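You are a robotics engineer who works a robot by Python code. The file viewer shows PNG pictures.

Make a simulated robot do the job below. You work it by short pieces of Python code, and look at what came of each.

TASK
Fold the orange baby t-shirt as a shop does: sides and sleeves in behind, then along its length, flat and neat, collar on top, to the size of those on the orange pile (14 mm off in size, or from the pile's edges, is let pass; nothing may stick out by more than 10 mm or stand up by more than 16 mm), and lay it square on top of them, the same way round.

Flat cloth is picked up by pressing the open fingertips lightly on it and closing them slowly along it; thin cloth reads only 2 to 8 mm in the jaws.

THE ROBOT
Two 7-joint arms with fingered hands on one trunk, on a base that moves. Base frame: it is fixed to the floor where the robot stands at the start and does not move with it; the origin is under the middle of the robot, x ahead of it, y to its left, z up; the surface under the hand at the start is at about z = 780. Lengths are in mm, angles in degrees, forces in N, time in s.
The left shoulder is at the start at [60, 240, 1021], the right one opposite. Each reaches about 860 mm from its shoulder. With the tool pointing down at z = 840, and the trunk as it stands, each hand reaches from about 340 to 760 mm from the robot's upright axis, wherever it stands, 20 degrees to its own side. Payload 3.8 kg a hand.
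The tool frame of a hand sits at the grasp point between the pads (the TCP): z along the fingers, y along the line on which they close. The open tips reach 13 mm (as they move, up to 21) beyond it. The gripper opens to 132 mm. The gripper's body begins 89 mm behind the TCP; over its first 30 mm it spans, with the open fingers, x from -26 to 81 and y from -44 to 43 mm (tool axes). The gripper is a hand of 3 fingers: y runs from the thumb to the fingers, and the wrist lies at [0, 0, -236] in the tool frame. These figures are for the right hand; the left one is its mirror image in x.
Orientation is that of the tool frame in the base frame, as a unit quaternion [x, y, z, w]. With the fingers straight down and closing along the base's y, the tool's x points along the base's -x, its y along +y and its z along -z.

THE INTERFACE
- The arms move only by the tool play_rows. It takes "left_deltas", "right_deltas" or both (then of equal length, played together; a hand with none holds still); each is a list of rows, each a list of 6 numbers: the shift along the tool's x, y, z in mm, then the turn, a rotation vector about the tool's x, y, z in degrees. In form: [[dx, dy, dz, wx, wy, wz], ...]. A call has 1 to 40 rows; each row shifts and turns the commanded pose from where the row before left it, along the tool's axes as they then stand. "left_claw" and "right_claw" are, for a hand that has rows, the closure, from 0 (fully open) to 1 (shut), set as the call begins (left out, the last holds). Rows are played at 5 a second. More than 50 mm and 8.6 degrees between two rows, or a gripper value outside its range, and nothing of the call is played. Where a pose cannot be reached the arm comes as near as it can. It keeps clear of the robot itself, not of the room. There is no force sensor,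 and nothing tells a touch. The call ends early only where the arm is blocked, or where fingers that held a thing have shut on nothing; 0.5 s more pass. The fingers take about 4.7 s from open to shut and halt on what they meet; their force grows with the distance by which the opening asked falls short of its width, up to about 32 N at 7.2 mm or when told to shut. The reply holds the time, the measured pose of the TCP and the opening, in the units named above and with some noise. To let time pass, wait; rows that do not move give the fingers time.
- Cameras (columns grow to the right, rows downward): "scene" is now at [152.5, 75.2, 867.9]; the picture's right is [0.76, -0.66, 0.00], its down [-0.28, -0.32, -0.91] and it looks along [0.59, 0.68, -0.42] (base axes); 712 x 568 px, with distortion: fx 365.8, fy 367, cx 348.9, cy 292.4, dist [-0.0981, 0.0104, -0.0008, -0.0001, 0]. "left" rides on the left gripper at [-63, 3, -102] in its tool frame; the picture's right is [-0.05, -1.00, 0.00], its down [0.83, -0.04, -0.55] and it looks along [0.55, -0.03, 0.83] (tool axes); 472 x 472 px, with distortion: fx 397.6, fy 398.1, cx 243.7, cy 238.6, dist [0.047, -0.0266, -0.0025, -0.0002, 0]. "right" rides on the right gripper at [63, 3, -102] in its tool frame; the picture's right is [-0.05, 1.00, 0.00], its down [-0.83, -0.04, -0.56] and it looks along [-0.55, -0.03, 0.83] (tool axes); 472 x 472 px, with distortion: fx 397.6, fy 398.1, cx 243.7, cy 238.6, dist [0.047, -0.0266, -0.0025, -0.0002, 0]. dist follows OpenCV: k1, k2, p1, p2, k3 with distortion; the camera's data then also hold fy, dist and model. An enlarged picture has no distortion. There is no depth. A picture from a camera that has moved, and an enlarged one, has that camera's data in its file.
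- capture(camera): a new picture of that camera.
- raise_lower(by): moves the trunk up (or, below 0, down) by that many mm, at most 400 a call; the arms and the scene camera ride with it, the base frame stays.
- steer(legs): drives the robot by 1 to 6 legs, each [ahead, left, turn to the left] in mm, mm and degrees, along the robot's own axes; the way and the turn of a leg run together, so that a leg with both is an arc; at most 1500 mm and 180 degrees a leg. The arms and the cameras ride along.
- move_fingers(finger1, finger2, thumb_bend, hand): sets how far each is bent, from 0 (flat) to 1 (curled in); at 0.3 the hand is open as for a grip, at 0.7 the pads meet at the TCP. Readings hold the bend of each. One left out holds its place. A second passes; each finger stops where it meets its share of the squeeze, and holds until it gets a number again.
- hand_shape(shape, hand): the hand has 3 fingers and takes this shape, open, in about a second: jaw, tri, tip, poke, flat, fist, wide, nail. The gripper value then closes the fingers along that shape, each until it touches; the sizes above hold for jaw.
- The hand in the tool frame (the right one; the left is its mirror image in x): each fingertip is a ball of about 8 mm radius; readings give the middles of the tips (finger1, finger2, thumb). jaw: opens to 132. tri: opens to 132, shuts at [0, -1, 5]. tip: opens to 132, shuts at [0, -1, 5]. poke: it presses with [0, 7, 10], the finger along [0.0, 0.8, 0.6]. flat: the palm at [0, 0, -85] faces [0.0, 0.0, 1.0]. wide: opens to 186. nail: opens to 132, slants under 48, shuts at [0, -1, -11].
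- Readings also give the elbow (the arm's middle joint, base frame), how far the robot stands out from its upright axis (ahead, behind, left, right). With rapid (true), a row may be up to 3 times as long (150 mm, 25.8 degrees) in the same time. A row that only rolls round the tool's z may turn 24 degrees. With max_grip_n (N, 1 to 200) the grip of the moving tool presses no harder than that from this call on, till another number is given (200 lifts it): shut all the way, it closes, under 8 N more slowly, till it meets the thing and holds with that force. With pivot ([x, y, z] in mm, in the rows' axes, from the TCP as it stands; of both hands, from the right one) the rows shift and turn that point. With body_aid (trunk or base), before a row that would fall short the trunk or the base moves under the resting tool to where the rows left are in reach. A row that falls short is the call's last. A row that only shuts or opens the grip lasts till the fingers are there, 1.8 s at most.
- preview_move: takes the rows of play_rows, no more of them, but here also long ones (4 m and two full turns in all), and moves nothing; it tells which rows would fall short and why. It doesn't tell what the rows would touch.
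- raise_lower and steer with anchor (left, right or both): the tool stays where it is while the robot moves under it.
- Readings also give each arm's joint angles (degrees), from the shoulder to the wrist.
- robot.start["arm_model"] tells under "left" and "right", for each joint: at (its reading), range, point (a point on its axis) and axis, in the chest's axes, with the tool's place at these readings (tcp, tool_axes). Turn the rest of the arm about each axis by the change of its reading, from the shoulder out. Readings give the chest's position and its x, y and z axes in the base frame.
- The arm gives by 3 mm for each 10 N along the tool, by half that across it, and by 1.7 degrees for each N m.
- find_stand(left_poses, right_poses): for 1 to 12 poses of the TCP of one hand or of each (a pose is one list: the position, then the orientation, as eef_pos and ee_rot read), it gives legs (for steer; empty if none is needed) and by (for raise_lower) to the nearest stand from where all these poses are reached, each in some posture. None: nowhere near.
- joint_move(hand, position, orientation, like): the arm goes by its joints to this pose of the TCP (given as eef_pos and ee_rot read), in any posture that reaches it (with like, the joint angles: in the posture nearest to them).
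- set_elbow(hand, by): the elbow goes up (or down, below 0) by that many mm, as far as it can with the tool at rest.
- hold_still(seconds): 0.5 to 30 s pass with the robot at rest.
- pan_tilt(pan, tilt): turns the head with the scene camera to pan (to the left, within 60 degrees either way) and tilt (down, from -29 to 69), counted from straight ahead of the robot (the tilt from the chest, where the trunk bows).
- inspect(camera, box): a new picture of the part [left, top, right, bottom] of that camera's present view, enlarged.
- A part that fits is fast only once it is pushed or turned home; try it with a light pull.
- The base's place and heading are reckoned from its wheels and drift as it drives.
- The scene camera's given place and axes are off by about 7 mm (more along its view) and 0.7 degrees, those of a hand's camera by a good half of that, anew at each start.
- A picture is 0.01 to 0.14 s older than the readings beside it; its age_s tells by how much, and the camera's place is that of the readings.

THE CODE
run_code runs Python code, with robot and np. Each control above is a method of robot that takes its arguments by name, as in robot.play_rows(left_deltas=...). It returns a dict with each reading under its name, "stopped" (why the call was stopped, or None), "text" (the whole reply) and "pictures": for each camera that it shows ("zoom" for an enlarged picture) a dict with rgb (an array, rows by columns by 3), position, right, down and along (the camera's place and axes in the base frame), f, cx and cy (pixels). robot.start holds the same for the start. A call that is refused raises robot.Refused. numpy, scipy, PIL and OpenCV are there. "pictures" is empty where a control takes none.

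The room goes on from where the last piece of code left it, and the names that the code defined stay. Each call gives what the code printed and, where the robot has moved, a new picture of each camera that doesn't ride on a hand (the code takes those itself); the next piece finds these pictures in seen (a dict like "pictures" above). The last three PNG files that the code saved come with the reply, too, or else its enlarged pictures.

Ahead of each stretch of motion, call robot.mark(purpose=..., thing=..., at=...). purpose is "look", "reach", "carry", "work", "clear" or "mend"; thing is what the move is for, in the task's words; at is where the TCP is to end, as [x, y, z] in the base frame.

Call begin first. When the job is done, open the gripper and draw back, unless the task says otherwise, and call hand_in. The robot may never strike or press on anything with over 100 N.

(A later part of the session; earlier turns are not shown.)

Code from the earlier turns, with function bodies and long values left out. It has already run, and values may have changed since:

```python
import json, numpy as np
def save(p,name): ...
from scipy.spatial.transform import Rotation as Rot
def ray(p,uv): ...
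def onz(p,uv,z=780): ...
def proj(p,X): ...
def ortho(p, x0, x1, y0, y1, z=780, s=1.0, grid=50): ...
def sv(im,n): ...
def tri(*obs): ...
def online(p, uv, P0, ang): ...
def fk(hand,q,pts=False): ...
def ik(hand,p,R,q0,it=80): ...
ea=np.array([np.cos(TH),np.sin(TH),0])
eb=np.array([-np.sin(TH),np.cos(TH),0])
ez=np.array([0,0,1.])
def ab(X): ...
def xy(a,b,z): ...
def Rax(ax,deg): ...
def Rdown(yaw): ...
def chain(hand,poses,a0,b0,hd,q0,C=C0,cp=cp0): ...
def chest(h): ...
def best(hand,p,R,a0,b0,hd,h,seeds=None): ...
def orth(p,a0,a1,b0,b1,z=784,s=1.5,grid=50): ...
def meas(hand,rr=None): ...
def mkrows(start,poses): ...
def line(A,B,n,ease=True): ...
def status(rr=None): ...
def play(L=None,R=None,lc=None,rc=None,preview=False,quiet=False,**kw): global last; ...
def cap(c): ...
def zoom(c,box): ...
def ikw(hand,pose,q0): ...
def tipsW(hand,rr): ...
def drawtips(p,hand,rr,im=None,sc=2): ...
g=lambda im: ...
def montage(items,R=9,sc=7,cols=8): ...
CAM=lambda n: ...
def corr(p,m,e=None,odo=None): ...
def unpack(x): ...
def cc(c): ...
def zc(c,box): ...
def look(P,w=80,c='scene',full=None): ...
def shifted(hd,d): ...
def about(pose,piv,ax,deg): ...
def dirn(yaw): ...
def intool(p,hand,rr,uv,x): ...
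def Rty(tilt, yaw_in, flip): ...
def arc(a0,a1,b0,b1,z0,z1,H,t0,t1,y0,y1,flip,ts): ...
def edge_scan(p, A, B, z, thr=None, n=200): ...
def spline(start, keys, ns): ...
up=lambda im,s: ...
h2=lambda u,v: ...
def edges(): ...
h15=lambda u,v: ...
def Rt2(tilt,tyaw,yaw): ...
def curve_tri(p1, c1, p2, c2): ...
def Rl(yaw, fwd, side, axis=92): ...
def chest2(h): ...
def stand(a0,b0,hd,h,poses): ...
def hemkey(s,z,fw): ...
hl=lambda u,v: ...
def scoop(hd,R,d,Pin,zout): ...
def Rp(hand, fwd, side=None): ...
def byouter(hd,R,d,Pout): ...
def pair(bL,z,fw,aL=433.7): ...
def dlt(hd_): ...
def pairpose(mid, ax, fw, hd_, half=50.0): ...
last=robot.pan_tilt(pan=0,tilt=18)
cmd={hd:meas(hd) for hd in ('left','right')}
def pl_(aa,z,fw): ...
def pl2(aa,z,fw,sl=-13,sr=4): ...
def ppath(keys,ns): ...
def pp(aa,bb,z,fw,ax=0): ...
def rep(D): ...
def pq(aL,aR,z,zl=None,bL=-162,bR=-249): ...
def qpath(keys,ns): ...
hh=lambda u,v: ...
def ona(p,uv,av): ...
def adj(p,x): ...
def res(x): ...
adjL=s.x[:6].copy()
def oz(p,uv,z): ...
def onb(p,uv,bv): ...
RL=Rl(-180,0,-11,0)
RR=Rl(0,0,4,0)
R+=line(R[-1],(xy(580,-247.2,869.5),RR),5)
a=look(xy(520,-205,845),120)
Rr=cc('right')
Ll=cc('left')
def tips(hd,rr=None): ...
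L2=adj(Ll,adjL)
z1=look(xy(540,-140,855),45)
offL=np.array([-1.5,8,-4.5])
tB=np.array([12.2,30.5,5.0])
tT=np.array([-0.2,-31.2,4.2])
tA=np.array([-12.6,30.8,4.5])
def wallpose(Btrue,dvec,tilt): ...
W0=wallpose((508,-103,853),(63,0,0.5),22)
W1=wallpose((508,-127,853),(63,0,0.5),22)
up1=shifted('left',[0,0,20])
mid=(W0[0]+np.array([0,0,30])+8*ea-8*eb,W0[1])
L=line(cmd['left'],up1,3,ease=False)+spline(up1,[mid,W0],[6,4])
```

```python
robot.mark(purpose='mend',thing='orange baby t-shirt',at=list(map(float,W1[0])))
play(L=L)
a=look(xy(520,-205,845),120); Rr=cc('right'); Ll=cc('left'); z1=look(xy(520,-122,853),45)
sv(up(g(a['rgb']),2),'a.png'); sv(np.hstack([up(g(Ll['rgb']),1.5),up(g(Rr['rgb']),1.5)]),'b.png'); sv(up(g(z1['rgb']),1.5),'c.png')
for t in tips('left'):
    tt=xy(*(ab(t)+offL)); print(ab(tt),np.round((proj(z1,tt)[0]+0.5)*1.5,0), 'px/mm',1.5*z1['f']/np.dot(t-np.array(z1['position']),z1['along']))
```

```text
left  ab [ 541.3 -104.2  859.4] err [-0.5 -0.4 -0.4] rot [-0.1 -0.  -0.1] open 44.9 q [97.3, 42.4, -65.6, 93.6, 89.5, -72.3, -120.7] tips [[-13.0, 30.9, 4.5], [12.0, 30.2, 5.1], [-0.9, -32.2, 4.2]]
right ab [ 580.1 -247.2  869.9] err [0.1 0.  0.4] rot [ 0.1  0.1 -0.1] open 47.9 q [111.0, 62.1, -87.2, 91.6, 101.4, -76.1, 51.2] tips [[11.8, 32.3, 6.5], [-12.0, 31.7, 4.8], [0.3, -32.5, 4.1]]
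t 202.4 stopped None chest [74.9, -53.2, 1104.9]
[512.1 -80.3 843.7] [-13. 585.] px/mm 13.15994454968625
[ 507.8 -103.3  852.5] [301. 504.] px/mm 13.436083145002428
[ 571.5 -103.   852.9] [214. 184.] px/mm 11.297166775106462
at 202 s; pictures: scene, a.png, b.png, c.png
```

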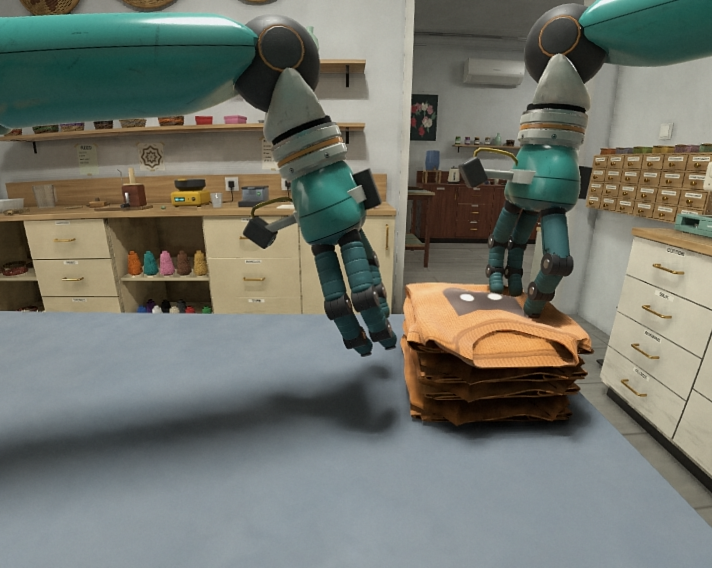

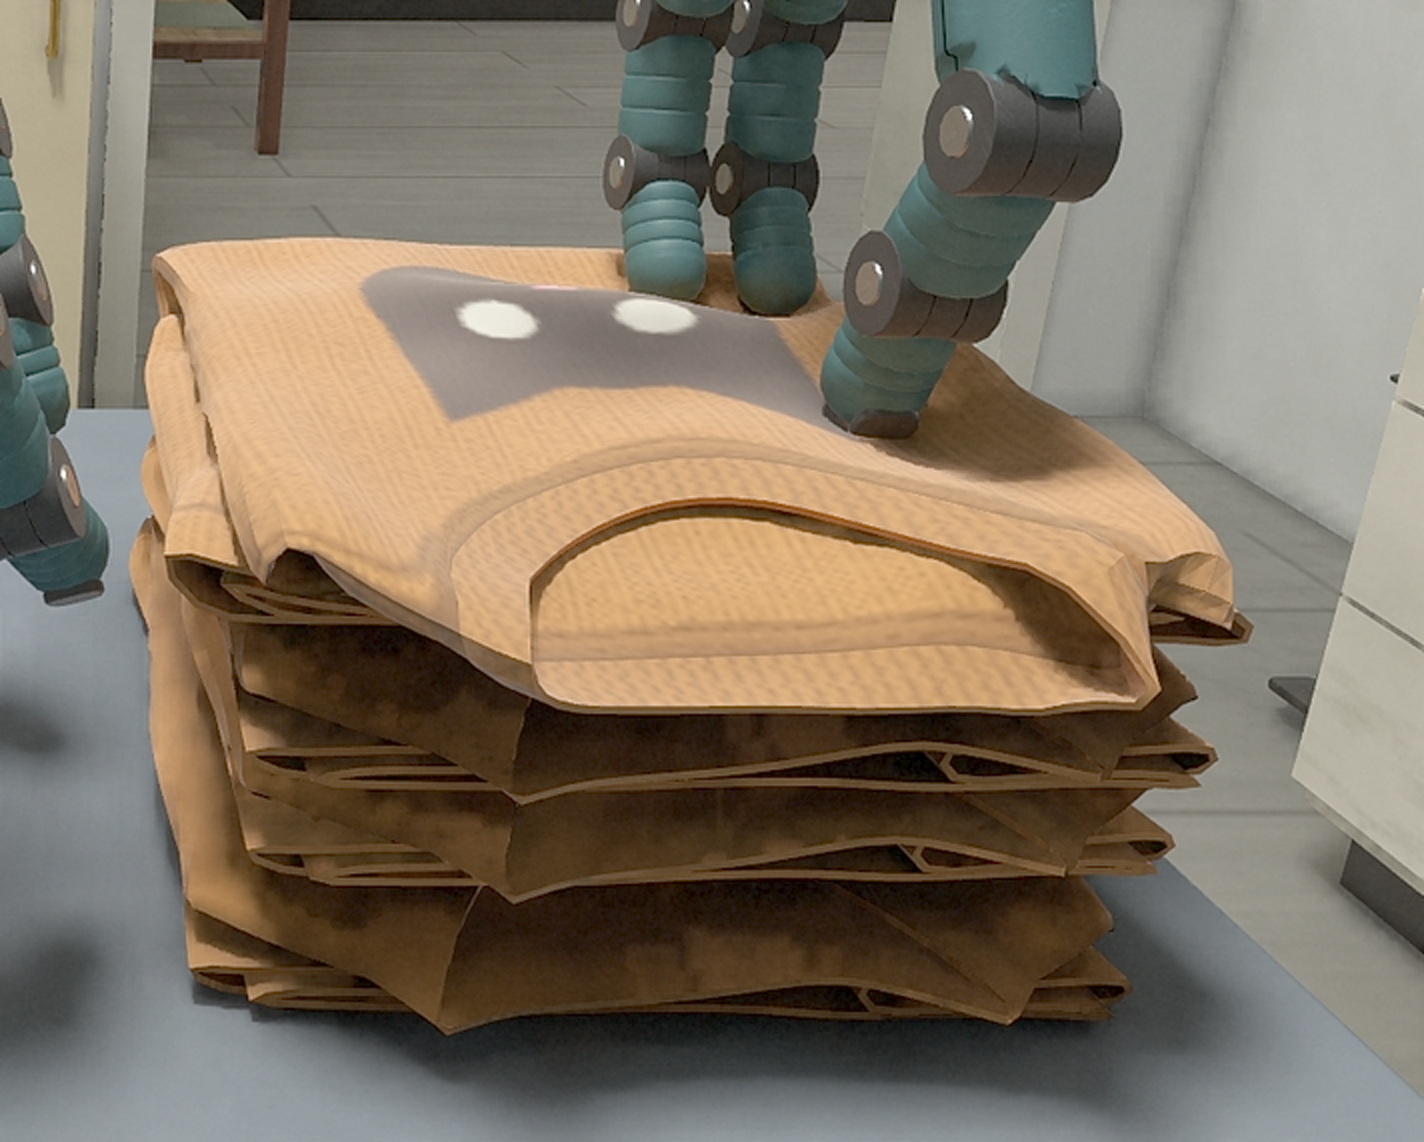

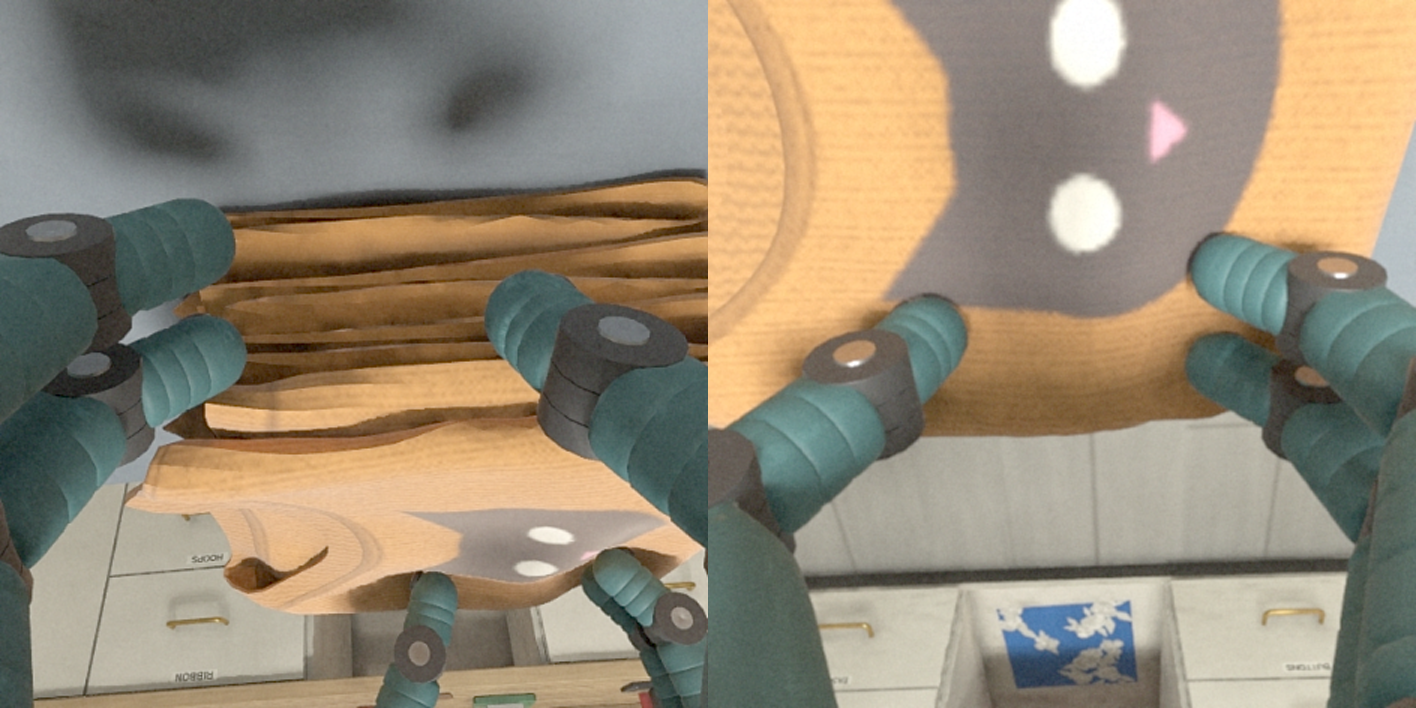

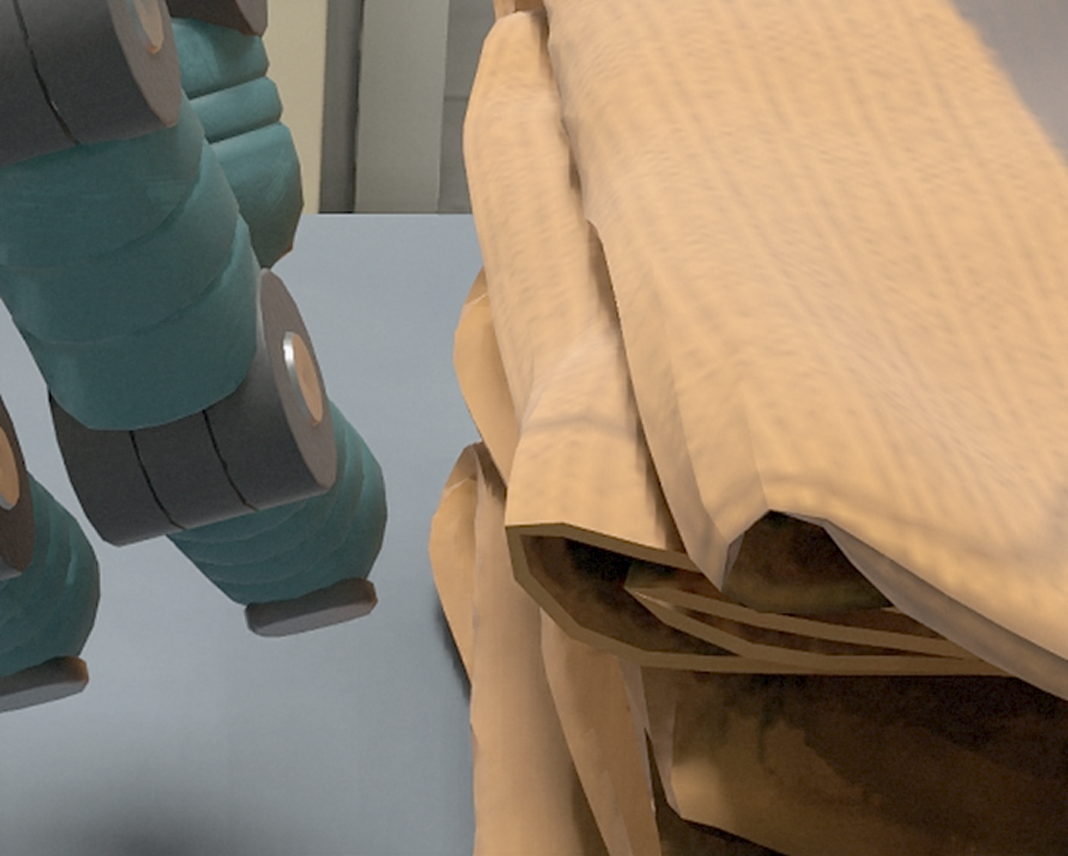

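```python
z2=zc('left',[90,190,250,350]); sv(up(g(z2['rgb']),2),'a.png')
Lz=adj(Ll,adjL)
rep({'hemL':[(z1,h15(507,525)),(Lz,h15(205,404))],'tipB':[(z1,h15(283,497)),(Lz,h15(205,355))],'shL':[(z1,h15(770,511)),(Lz,h15(150,468))],'neckL':[(a,hh(540,698)),(Lz,h15(126,504))]})
print(proj(Ll,tips('left')[1])*1.5)
```

```text
hemL     [ 503.5 -118.5  853.5] [0.9, 0.9]
tipB     [ 509.3 -102.6  852.9] [0.7, 0.7]
shL      [ 486.8 -132.8  861.4] [0.6, 0.6]
neckL    [ 463.3 -164.6  852.4] [2.2, 2.2]
[[207.6 355. ]]
at 202 s; pictures: a.png
```

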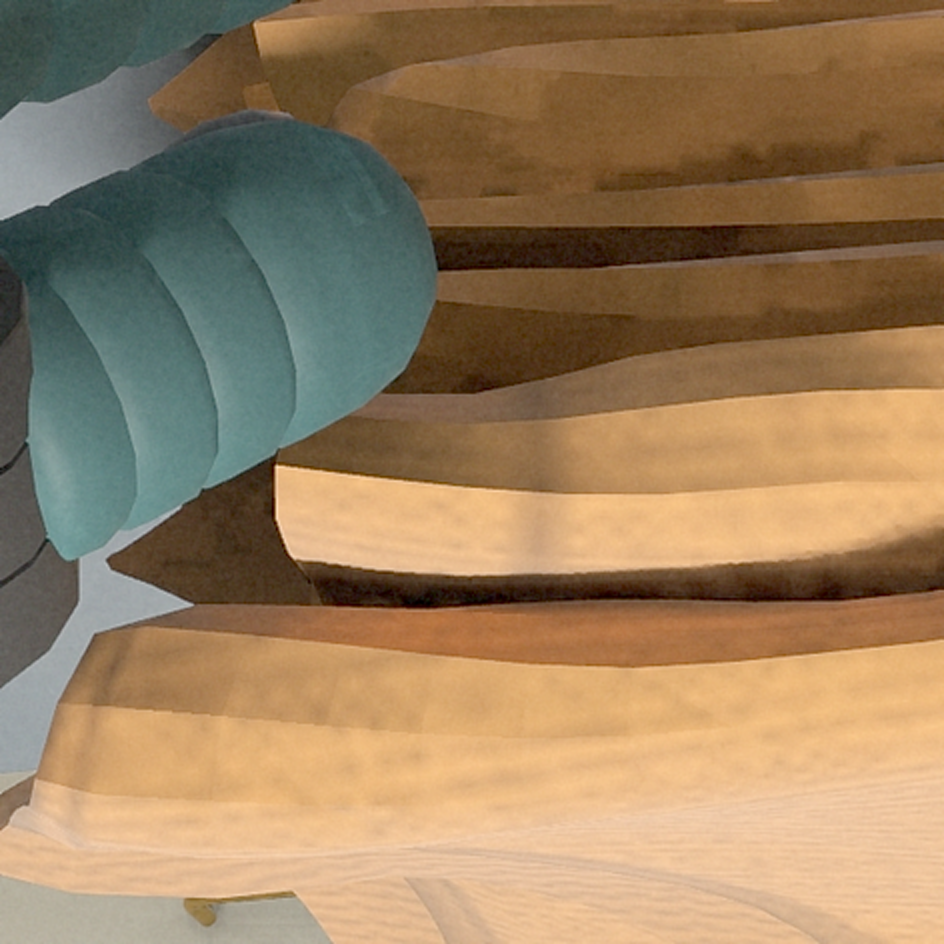

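```python
W1=(cmd['left'][0]+1*ea-24*eb+1.5*ez,cmd['left'][1])
play(L=line(cmd['left'],W1,7))
a=look(xy(520,-205,845),120); Ll=cc('left'); z1=look(xy(520,-130,853),45)
sv(up(g(a['rgb']),2),'a.png'); sv(up(g(Ll['rgb']),2),'b.png'); sv(up(g(z1['rgb']),1.5),'c.png')
```

```text
left  ab [ 543.5 -127.6  860.9] err [ 0.6  0.1 -0.4] rot [-0.1  0.   0.1] open 44.9 q [99.6, 39.0, -67.1, 90.5, 89.7, -71.7, -119.7] tips [[-13.0, 30.9, 4.5], [12.0, 30.2, 5.1], [-0.9, -32.2, 4.2]]
right ab [ 580.1 -247.3  870. ] err [ 0.1 -0.1  0.5] rot [ 0.1  0.1 -0.3] open 47.9 q [111.1, 62.2, -87.1, 91.7, 101.4, -76.1, 51.3] tips [[11.8, 32.3, 6.5], [-12.0, 31.7, 4.8], [0.3, -32.5, 4.1]]
t 204.1 stopped None chest [75.1, -53.3, 1104.1]
at 204 s; pictures: scene, a.png, b.png, c.png
```

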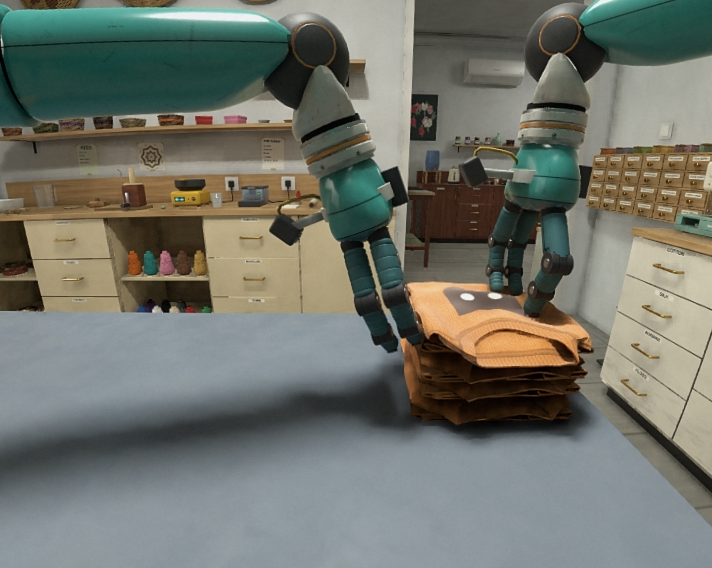

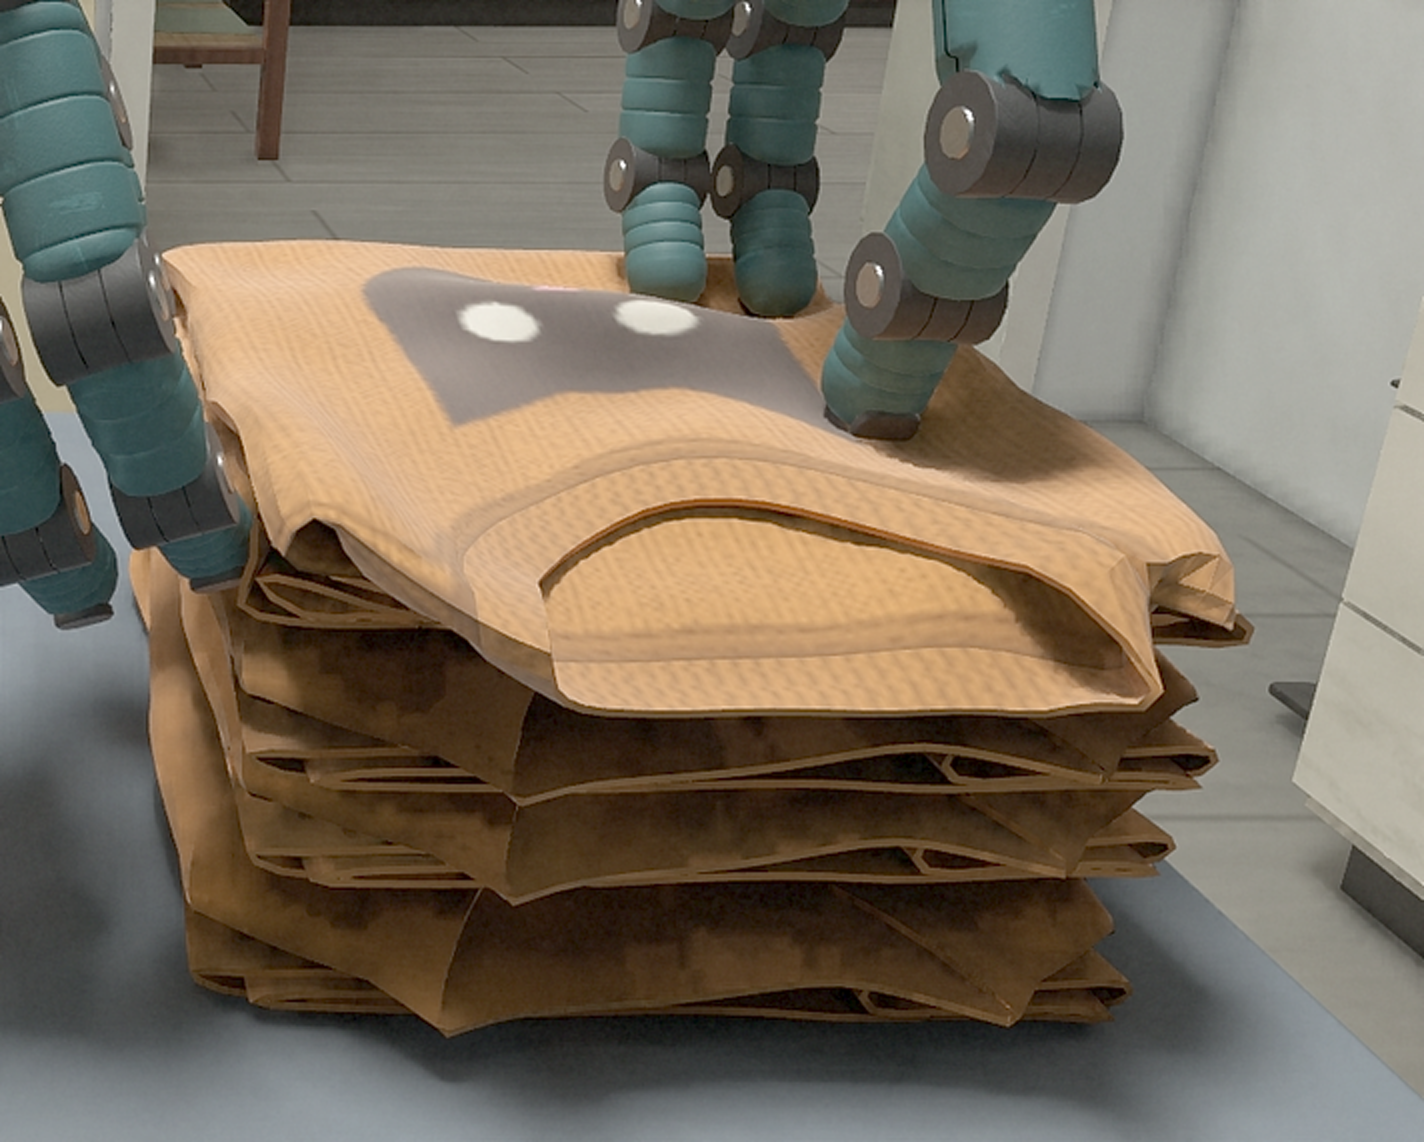

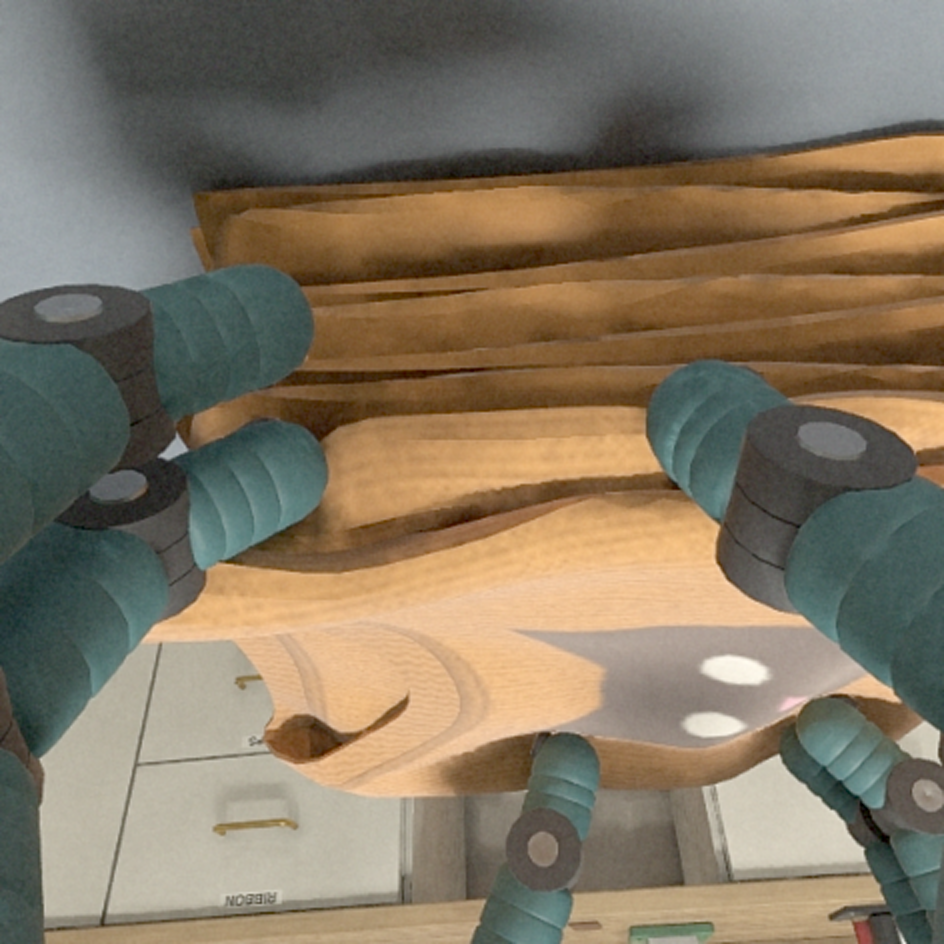

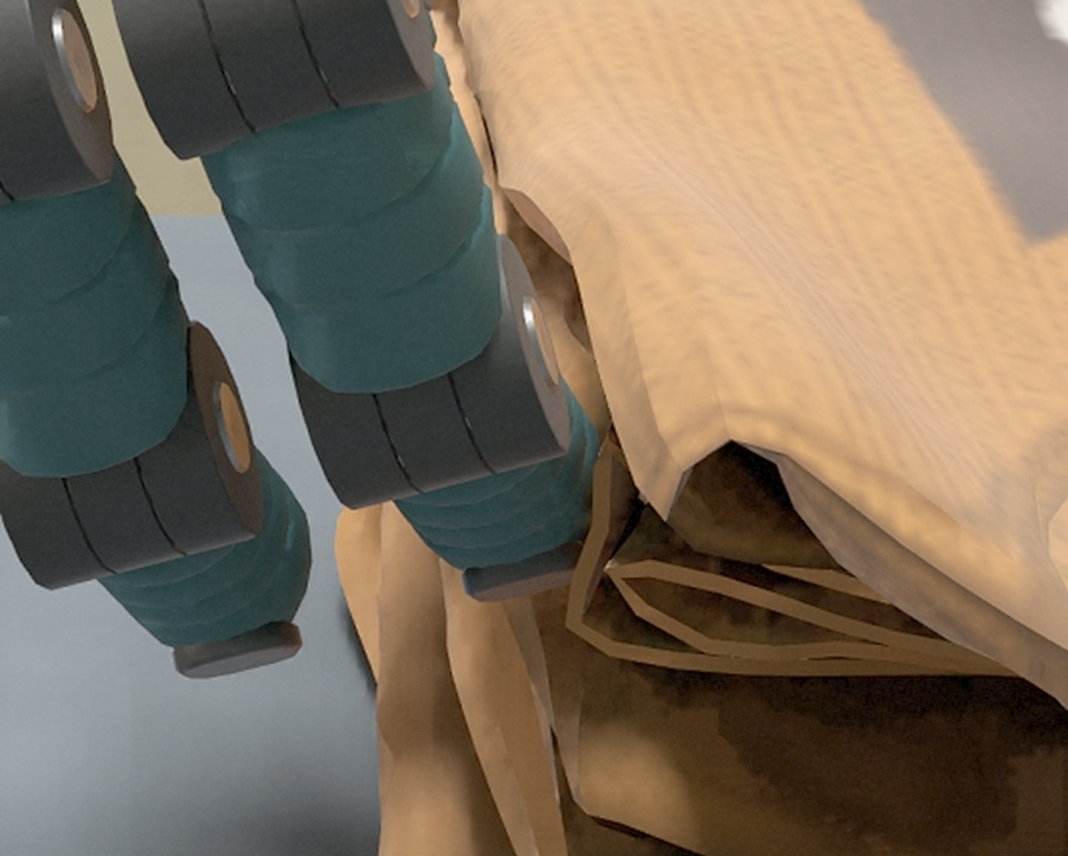

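```python
W2=(cmd['left'][0]+24*eb,cmd['left'][1])
robot.mark(purpose='clear',thing='orange baby t-shirt',at=list(map(float,W2[0])))
play(L=line(cmd['left'],W2,6))
a=look(xy(520,-205,845),120); Ll=cc('left'); z1=look(xy(520,-122,853),45)
sv(up(g(a['rgb']),2),'a.png'); sv(up(g(Ll['rgb']),2),'b.png'); sv(up(g(z1['rgb']),1.5),'c.png')
```

```text
left  ab [ 542.8 -103.8  861.5] err [-0.  -0.1  0.2] rot [-0.1  0.   0.1] open 44.9 q [98.1, 42.8, -66.2, 93.4, 90.3, -72.0, -120.8] tips [[-13.0, 30.9, 4.5], [12.0, 30.2, 5.1], [-0.9, -32.2, 4.2]]
right ab [ 580.1 -247.3  869.9] err [ 0.1 -0.1  0.4] rot [ 0.1  0.1 -0.3] open 47.9 q [111.1, 62.2, -87.1, 91.7, 101.4, -76.1, 51.3] tips [[11.8, 32.3, 6.5], [-12.0, 31.7, 4.8], [0.3, -32.5, 4.1]]
t 205.8 stopped None chest [75.1, -53.2, 1104.1]
at 206 s; pictures: scene, a.png, b.png, c.png
```

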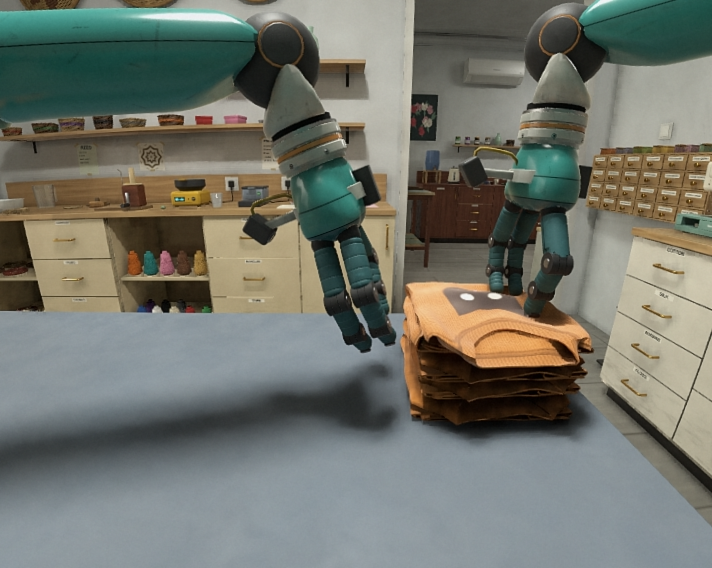

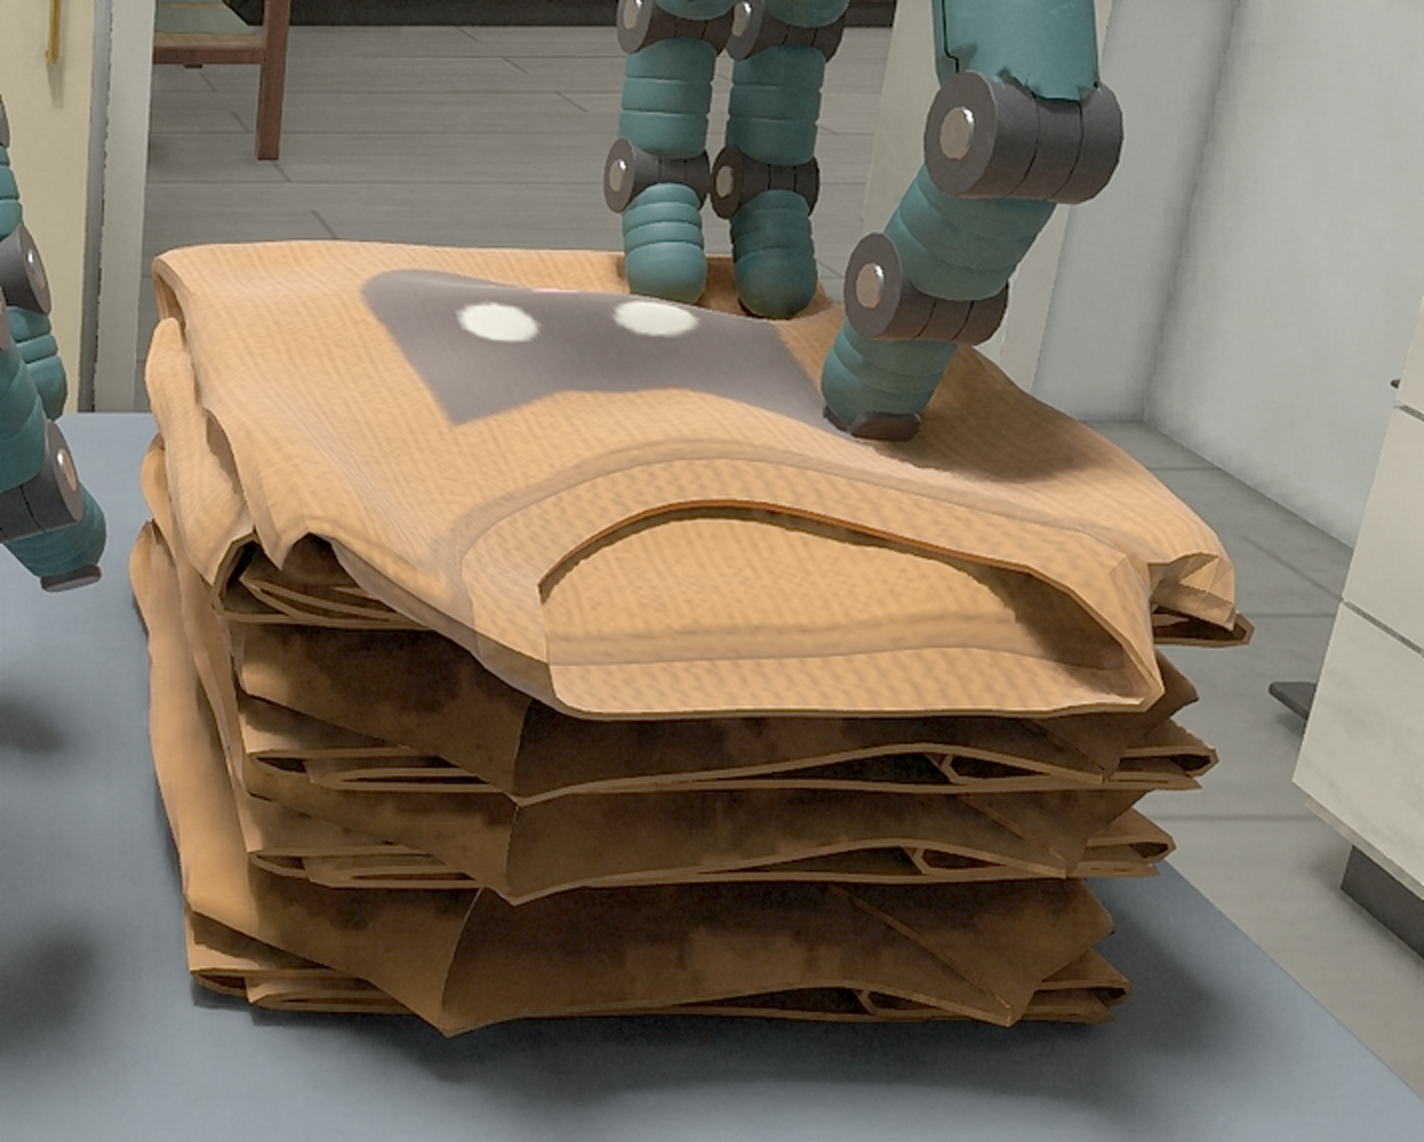

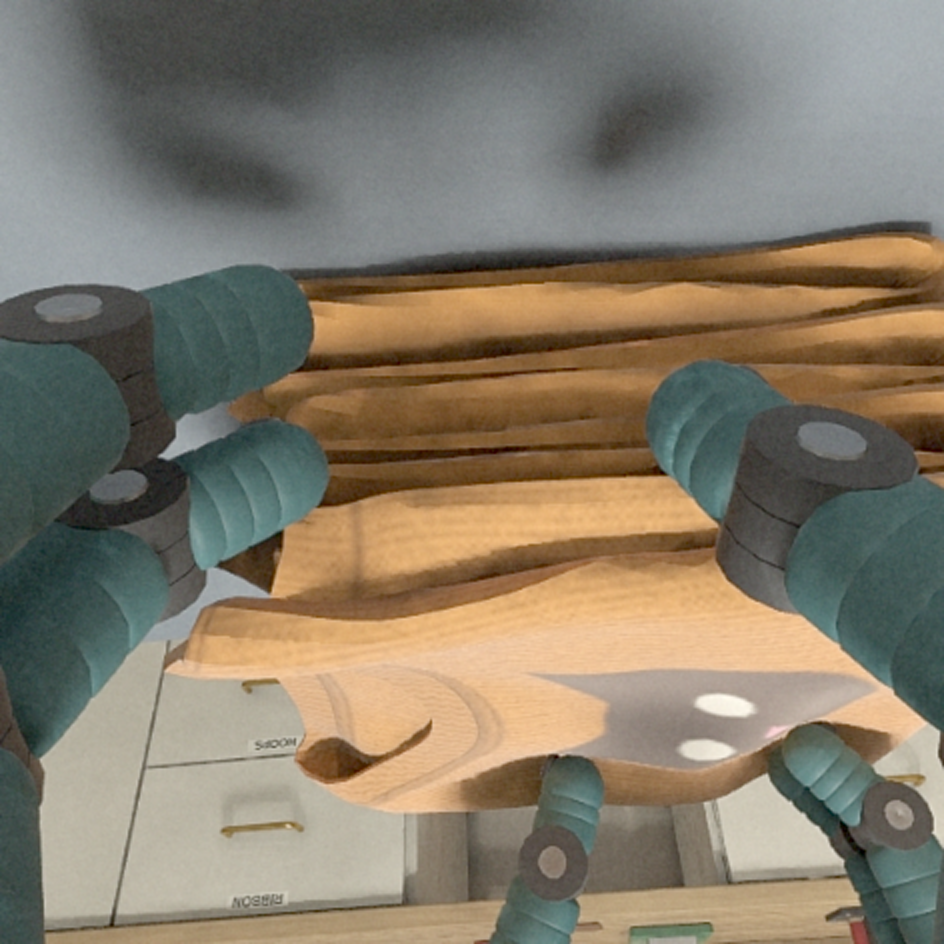

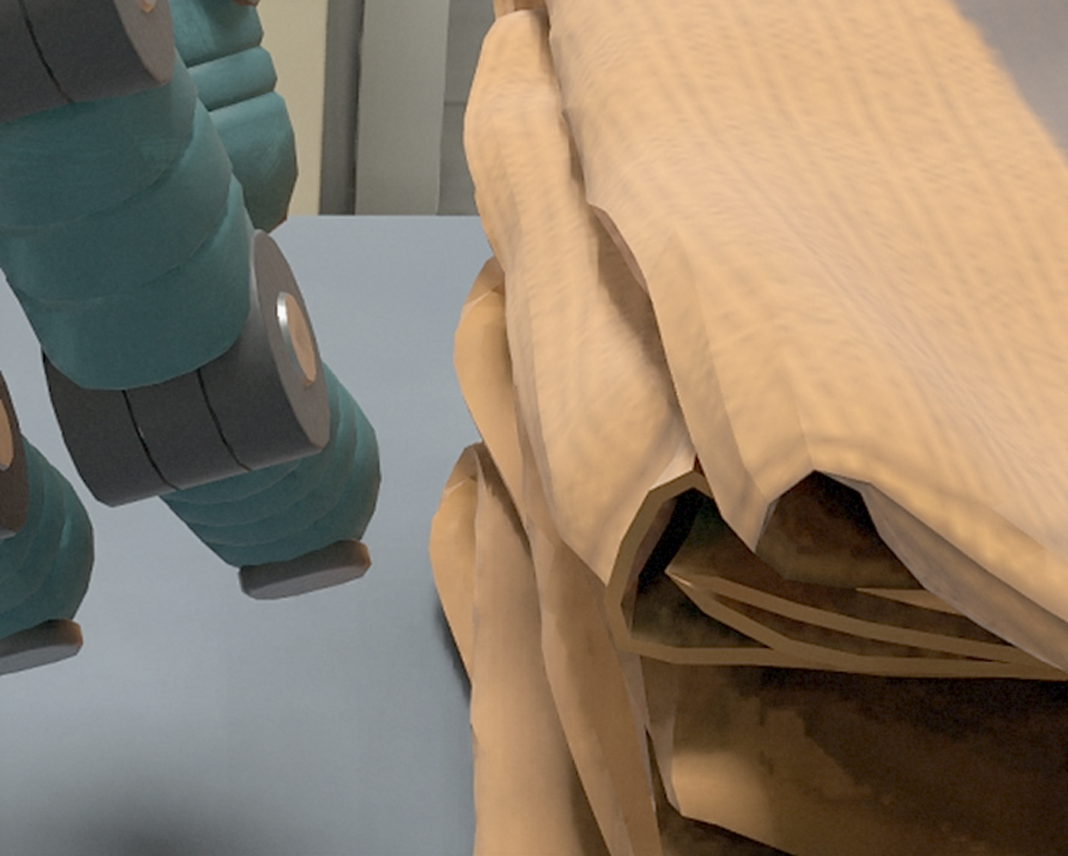

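```python
for uv in [(605,590),(575,550),(548,515),(528,440),(512,360),(505,280),(485,220),(466,140),(470,80),(485,30)]:
    print(uv,*[np.round(ab(np.ravel(onz(z1,h15(*uv),z))),1) for z in (846,849,852)])
print('top edge')
for uv in [(755,548),(700,465),(672,390),(648,285),(590,205),(565,110),(550,20)]:
    print(uv,*[np.round(ab(np.ravel(onz(z1,h15(*uv),z))),1) for z in (855,858,861)])
Lz=adj(Ll,adjL)
_=rep({'shL':[(z1,h15(815,470)),(Lz,hh(188,640))],'neckL':[(a,hh(556,702)),(Lz,hh(165,668))],'eyeL':[(a,hh(498,321)),(Lz,hh(725,705))],'eyeR':[(a,hh(655,317)),(Lz,hh(706,749))],'earL':[(a,hh(452,424)),(Lz,hh(532,674))]})
```

```text
(605, 590) [ 505.9 -126.   846. ] [ 500.  -124.8  849. ] [ 494.1 -123.5  852. ]
(575, 550) [ 512.6 -125.   846. ] [ 506.5 -123.7  849. ] [ 500.5 -122.5  852. ]
(548, 515) [ 518.6 -124.   846. ] [ 512.5 -122.7  849. ] [ 506.3 -121.5  852. ]
(528, 440) [ 532.4 -124.7  846. ] [ 525.9 -123.4  849. ] [ 519.4 -122.2  852. ]
(512, 360) [ 548.2 -126.   846. ] [ 541.4 -124.7  849. ] [ 534.6 -123.4  852. ]
(505, 280) [ 565.5 -128.2  846. ] [ 558.4 -126.9  849. ] [ 551.2 -125.6  852. ]
(485, 220) [ 579.6 -128.6  846. ] [ 572.1 -127.3  849. ] [ 564.7 -126.   852. ]
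(466, 140) [ 600. -130.  846.] [ 592.1 -128.6  849. ] [ 584.2 -127.3  852. ]
(470, 80) [ 616.6 -132.9  846. ] [ 608.4 -131.5  849. ] [ 600.2 -130.1  852. ]
(485, 30) [ 631.5 -136.7  846. ] [ 623.  -135.3  849. ] [ 614.5 -133.8  852. ]
top edge
(755, 548) [ 494.6 -134.2  855. ] [ 488.6 -132.6  858. ] [ 482.5 -131.1  861. ]
(700, 465) [ 508.5 -133.   855. ] [ 502.1 -131.6  858. ] [ 495.7 -130.1  861. ]
(672, 390) [ 522.  -133.6  855. ] [ 515.3 -132.1  858. ] [ 508.7 -130.6  861. ]
(648, 285) [ 542.9 -135.8  855. ] [ 535.8 -134.3  858. ] [ 528.7 -132.7  861. ]
(590, 205) [ 560.6 -134.2  855. ] [ 553.1 -132.7  858. ] [ 545.6 -131.2  861. ]
(565, 110) [ 584.  -136.2  855. ] [ 575.9 -134.6  858. ] [ 567.9 -133.   861. ]
(550, 20) [ 608.8 -139.   855. ] [ 600.2 -137.4  858. ] [ 591.7 -135.8  861. ]
shL      [ 485.  -135.1  865. ] [0.7, 0.7]
neckL    [ 462.4 -166.5  852.5] [2.2, 2.2]
eyeL     [ 582.3 -194.5  864.6] [0.3, 0.3]
eyeR     [ 580.4 -224.   865.8] [0.1, 0.1]
earL     [ 541.  -173.9  860.6] [0.9, 0.9]
at 206 s; pictures: none, as the robot has not moved
```

```python
P0,R0=cmd['left']
Wa=(P0+19*ea-8*eb-1.5*ez,R0); Wb=(P0+19*ea-26*eb-1.5*ez,R0); Wc=(P0+19*ea+0*eb-1.0*ez,R0)
robot.mark(purpose='mend',thing='orange baby t-shirt',at=list(map(float,Wb[0])))
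play(L=line(cmd['left'],Wa,3,ease=False)+line(Wa,Wb,5),quiet=True)
zp=look(xy(530,-130,853),45); Lp=cc('left')
robot.mark(purpose='clear',thing='orange baby t-shirt',at=list(map(float,Wc[0])))
play(L=line(Wb,Wc,6))
a=look(xy(520,-205,845),120); Ll=cc('left'); z1=look(xy(520,-122,853),45)
sv(up(g(a['rgb']),2),'a.png'); sv(np.hstack([up(g(Lp['rgb']),1.5),up(g(Ll['rgb']),1.5)]),'b.png'); sv(up(g(z1['rgb']),1.5),'c.png')
```

```text
left  ab [ 562.3 -104.5  860.6] err [ 0.4 -0.8  0.3] rot [-0.1  0.   0.1] open 44.9 q [98.1, 41.0, -65.3, 88.2, 90.7, -72.9, -124.6] tips [[-13.0, 30.9, 4.5], [12.0, 30.2, 5.1], [-0.9, -32.2, 4.2]]
right ab [ 580.1 -247.2  869.9] err [0.1 0.  0.4] rot [ 0.1  0.1 -0.3] open 47.9 q [111.1, 62.2, -87.1, 91.7, 101.4, -76.1, 51.3] tips [[11.8, 32.3, 6.5], [-12.0, 31.7, 4.8], [0.3, -32.5, 4.1]]
t 209.3 stopped None chest [75.1, -53.1, 1104.1]
at 209 s; pictures: scene, a.png, b.png, c.png
```

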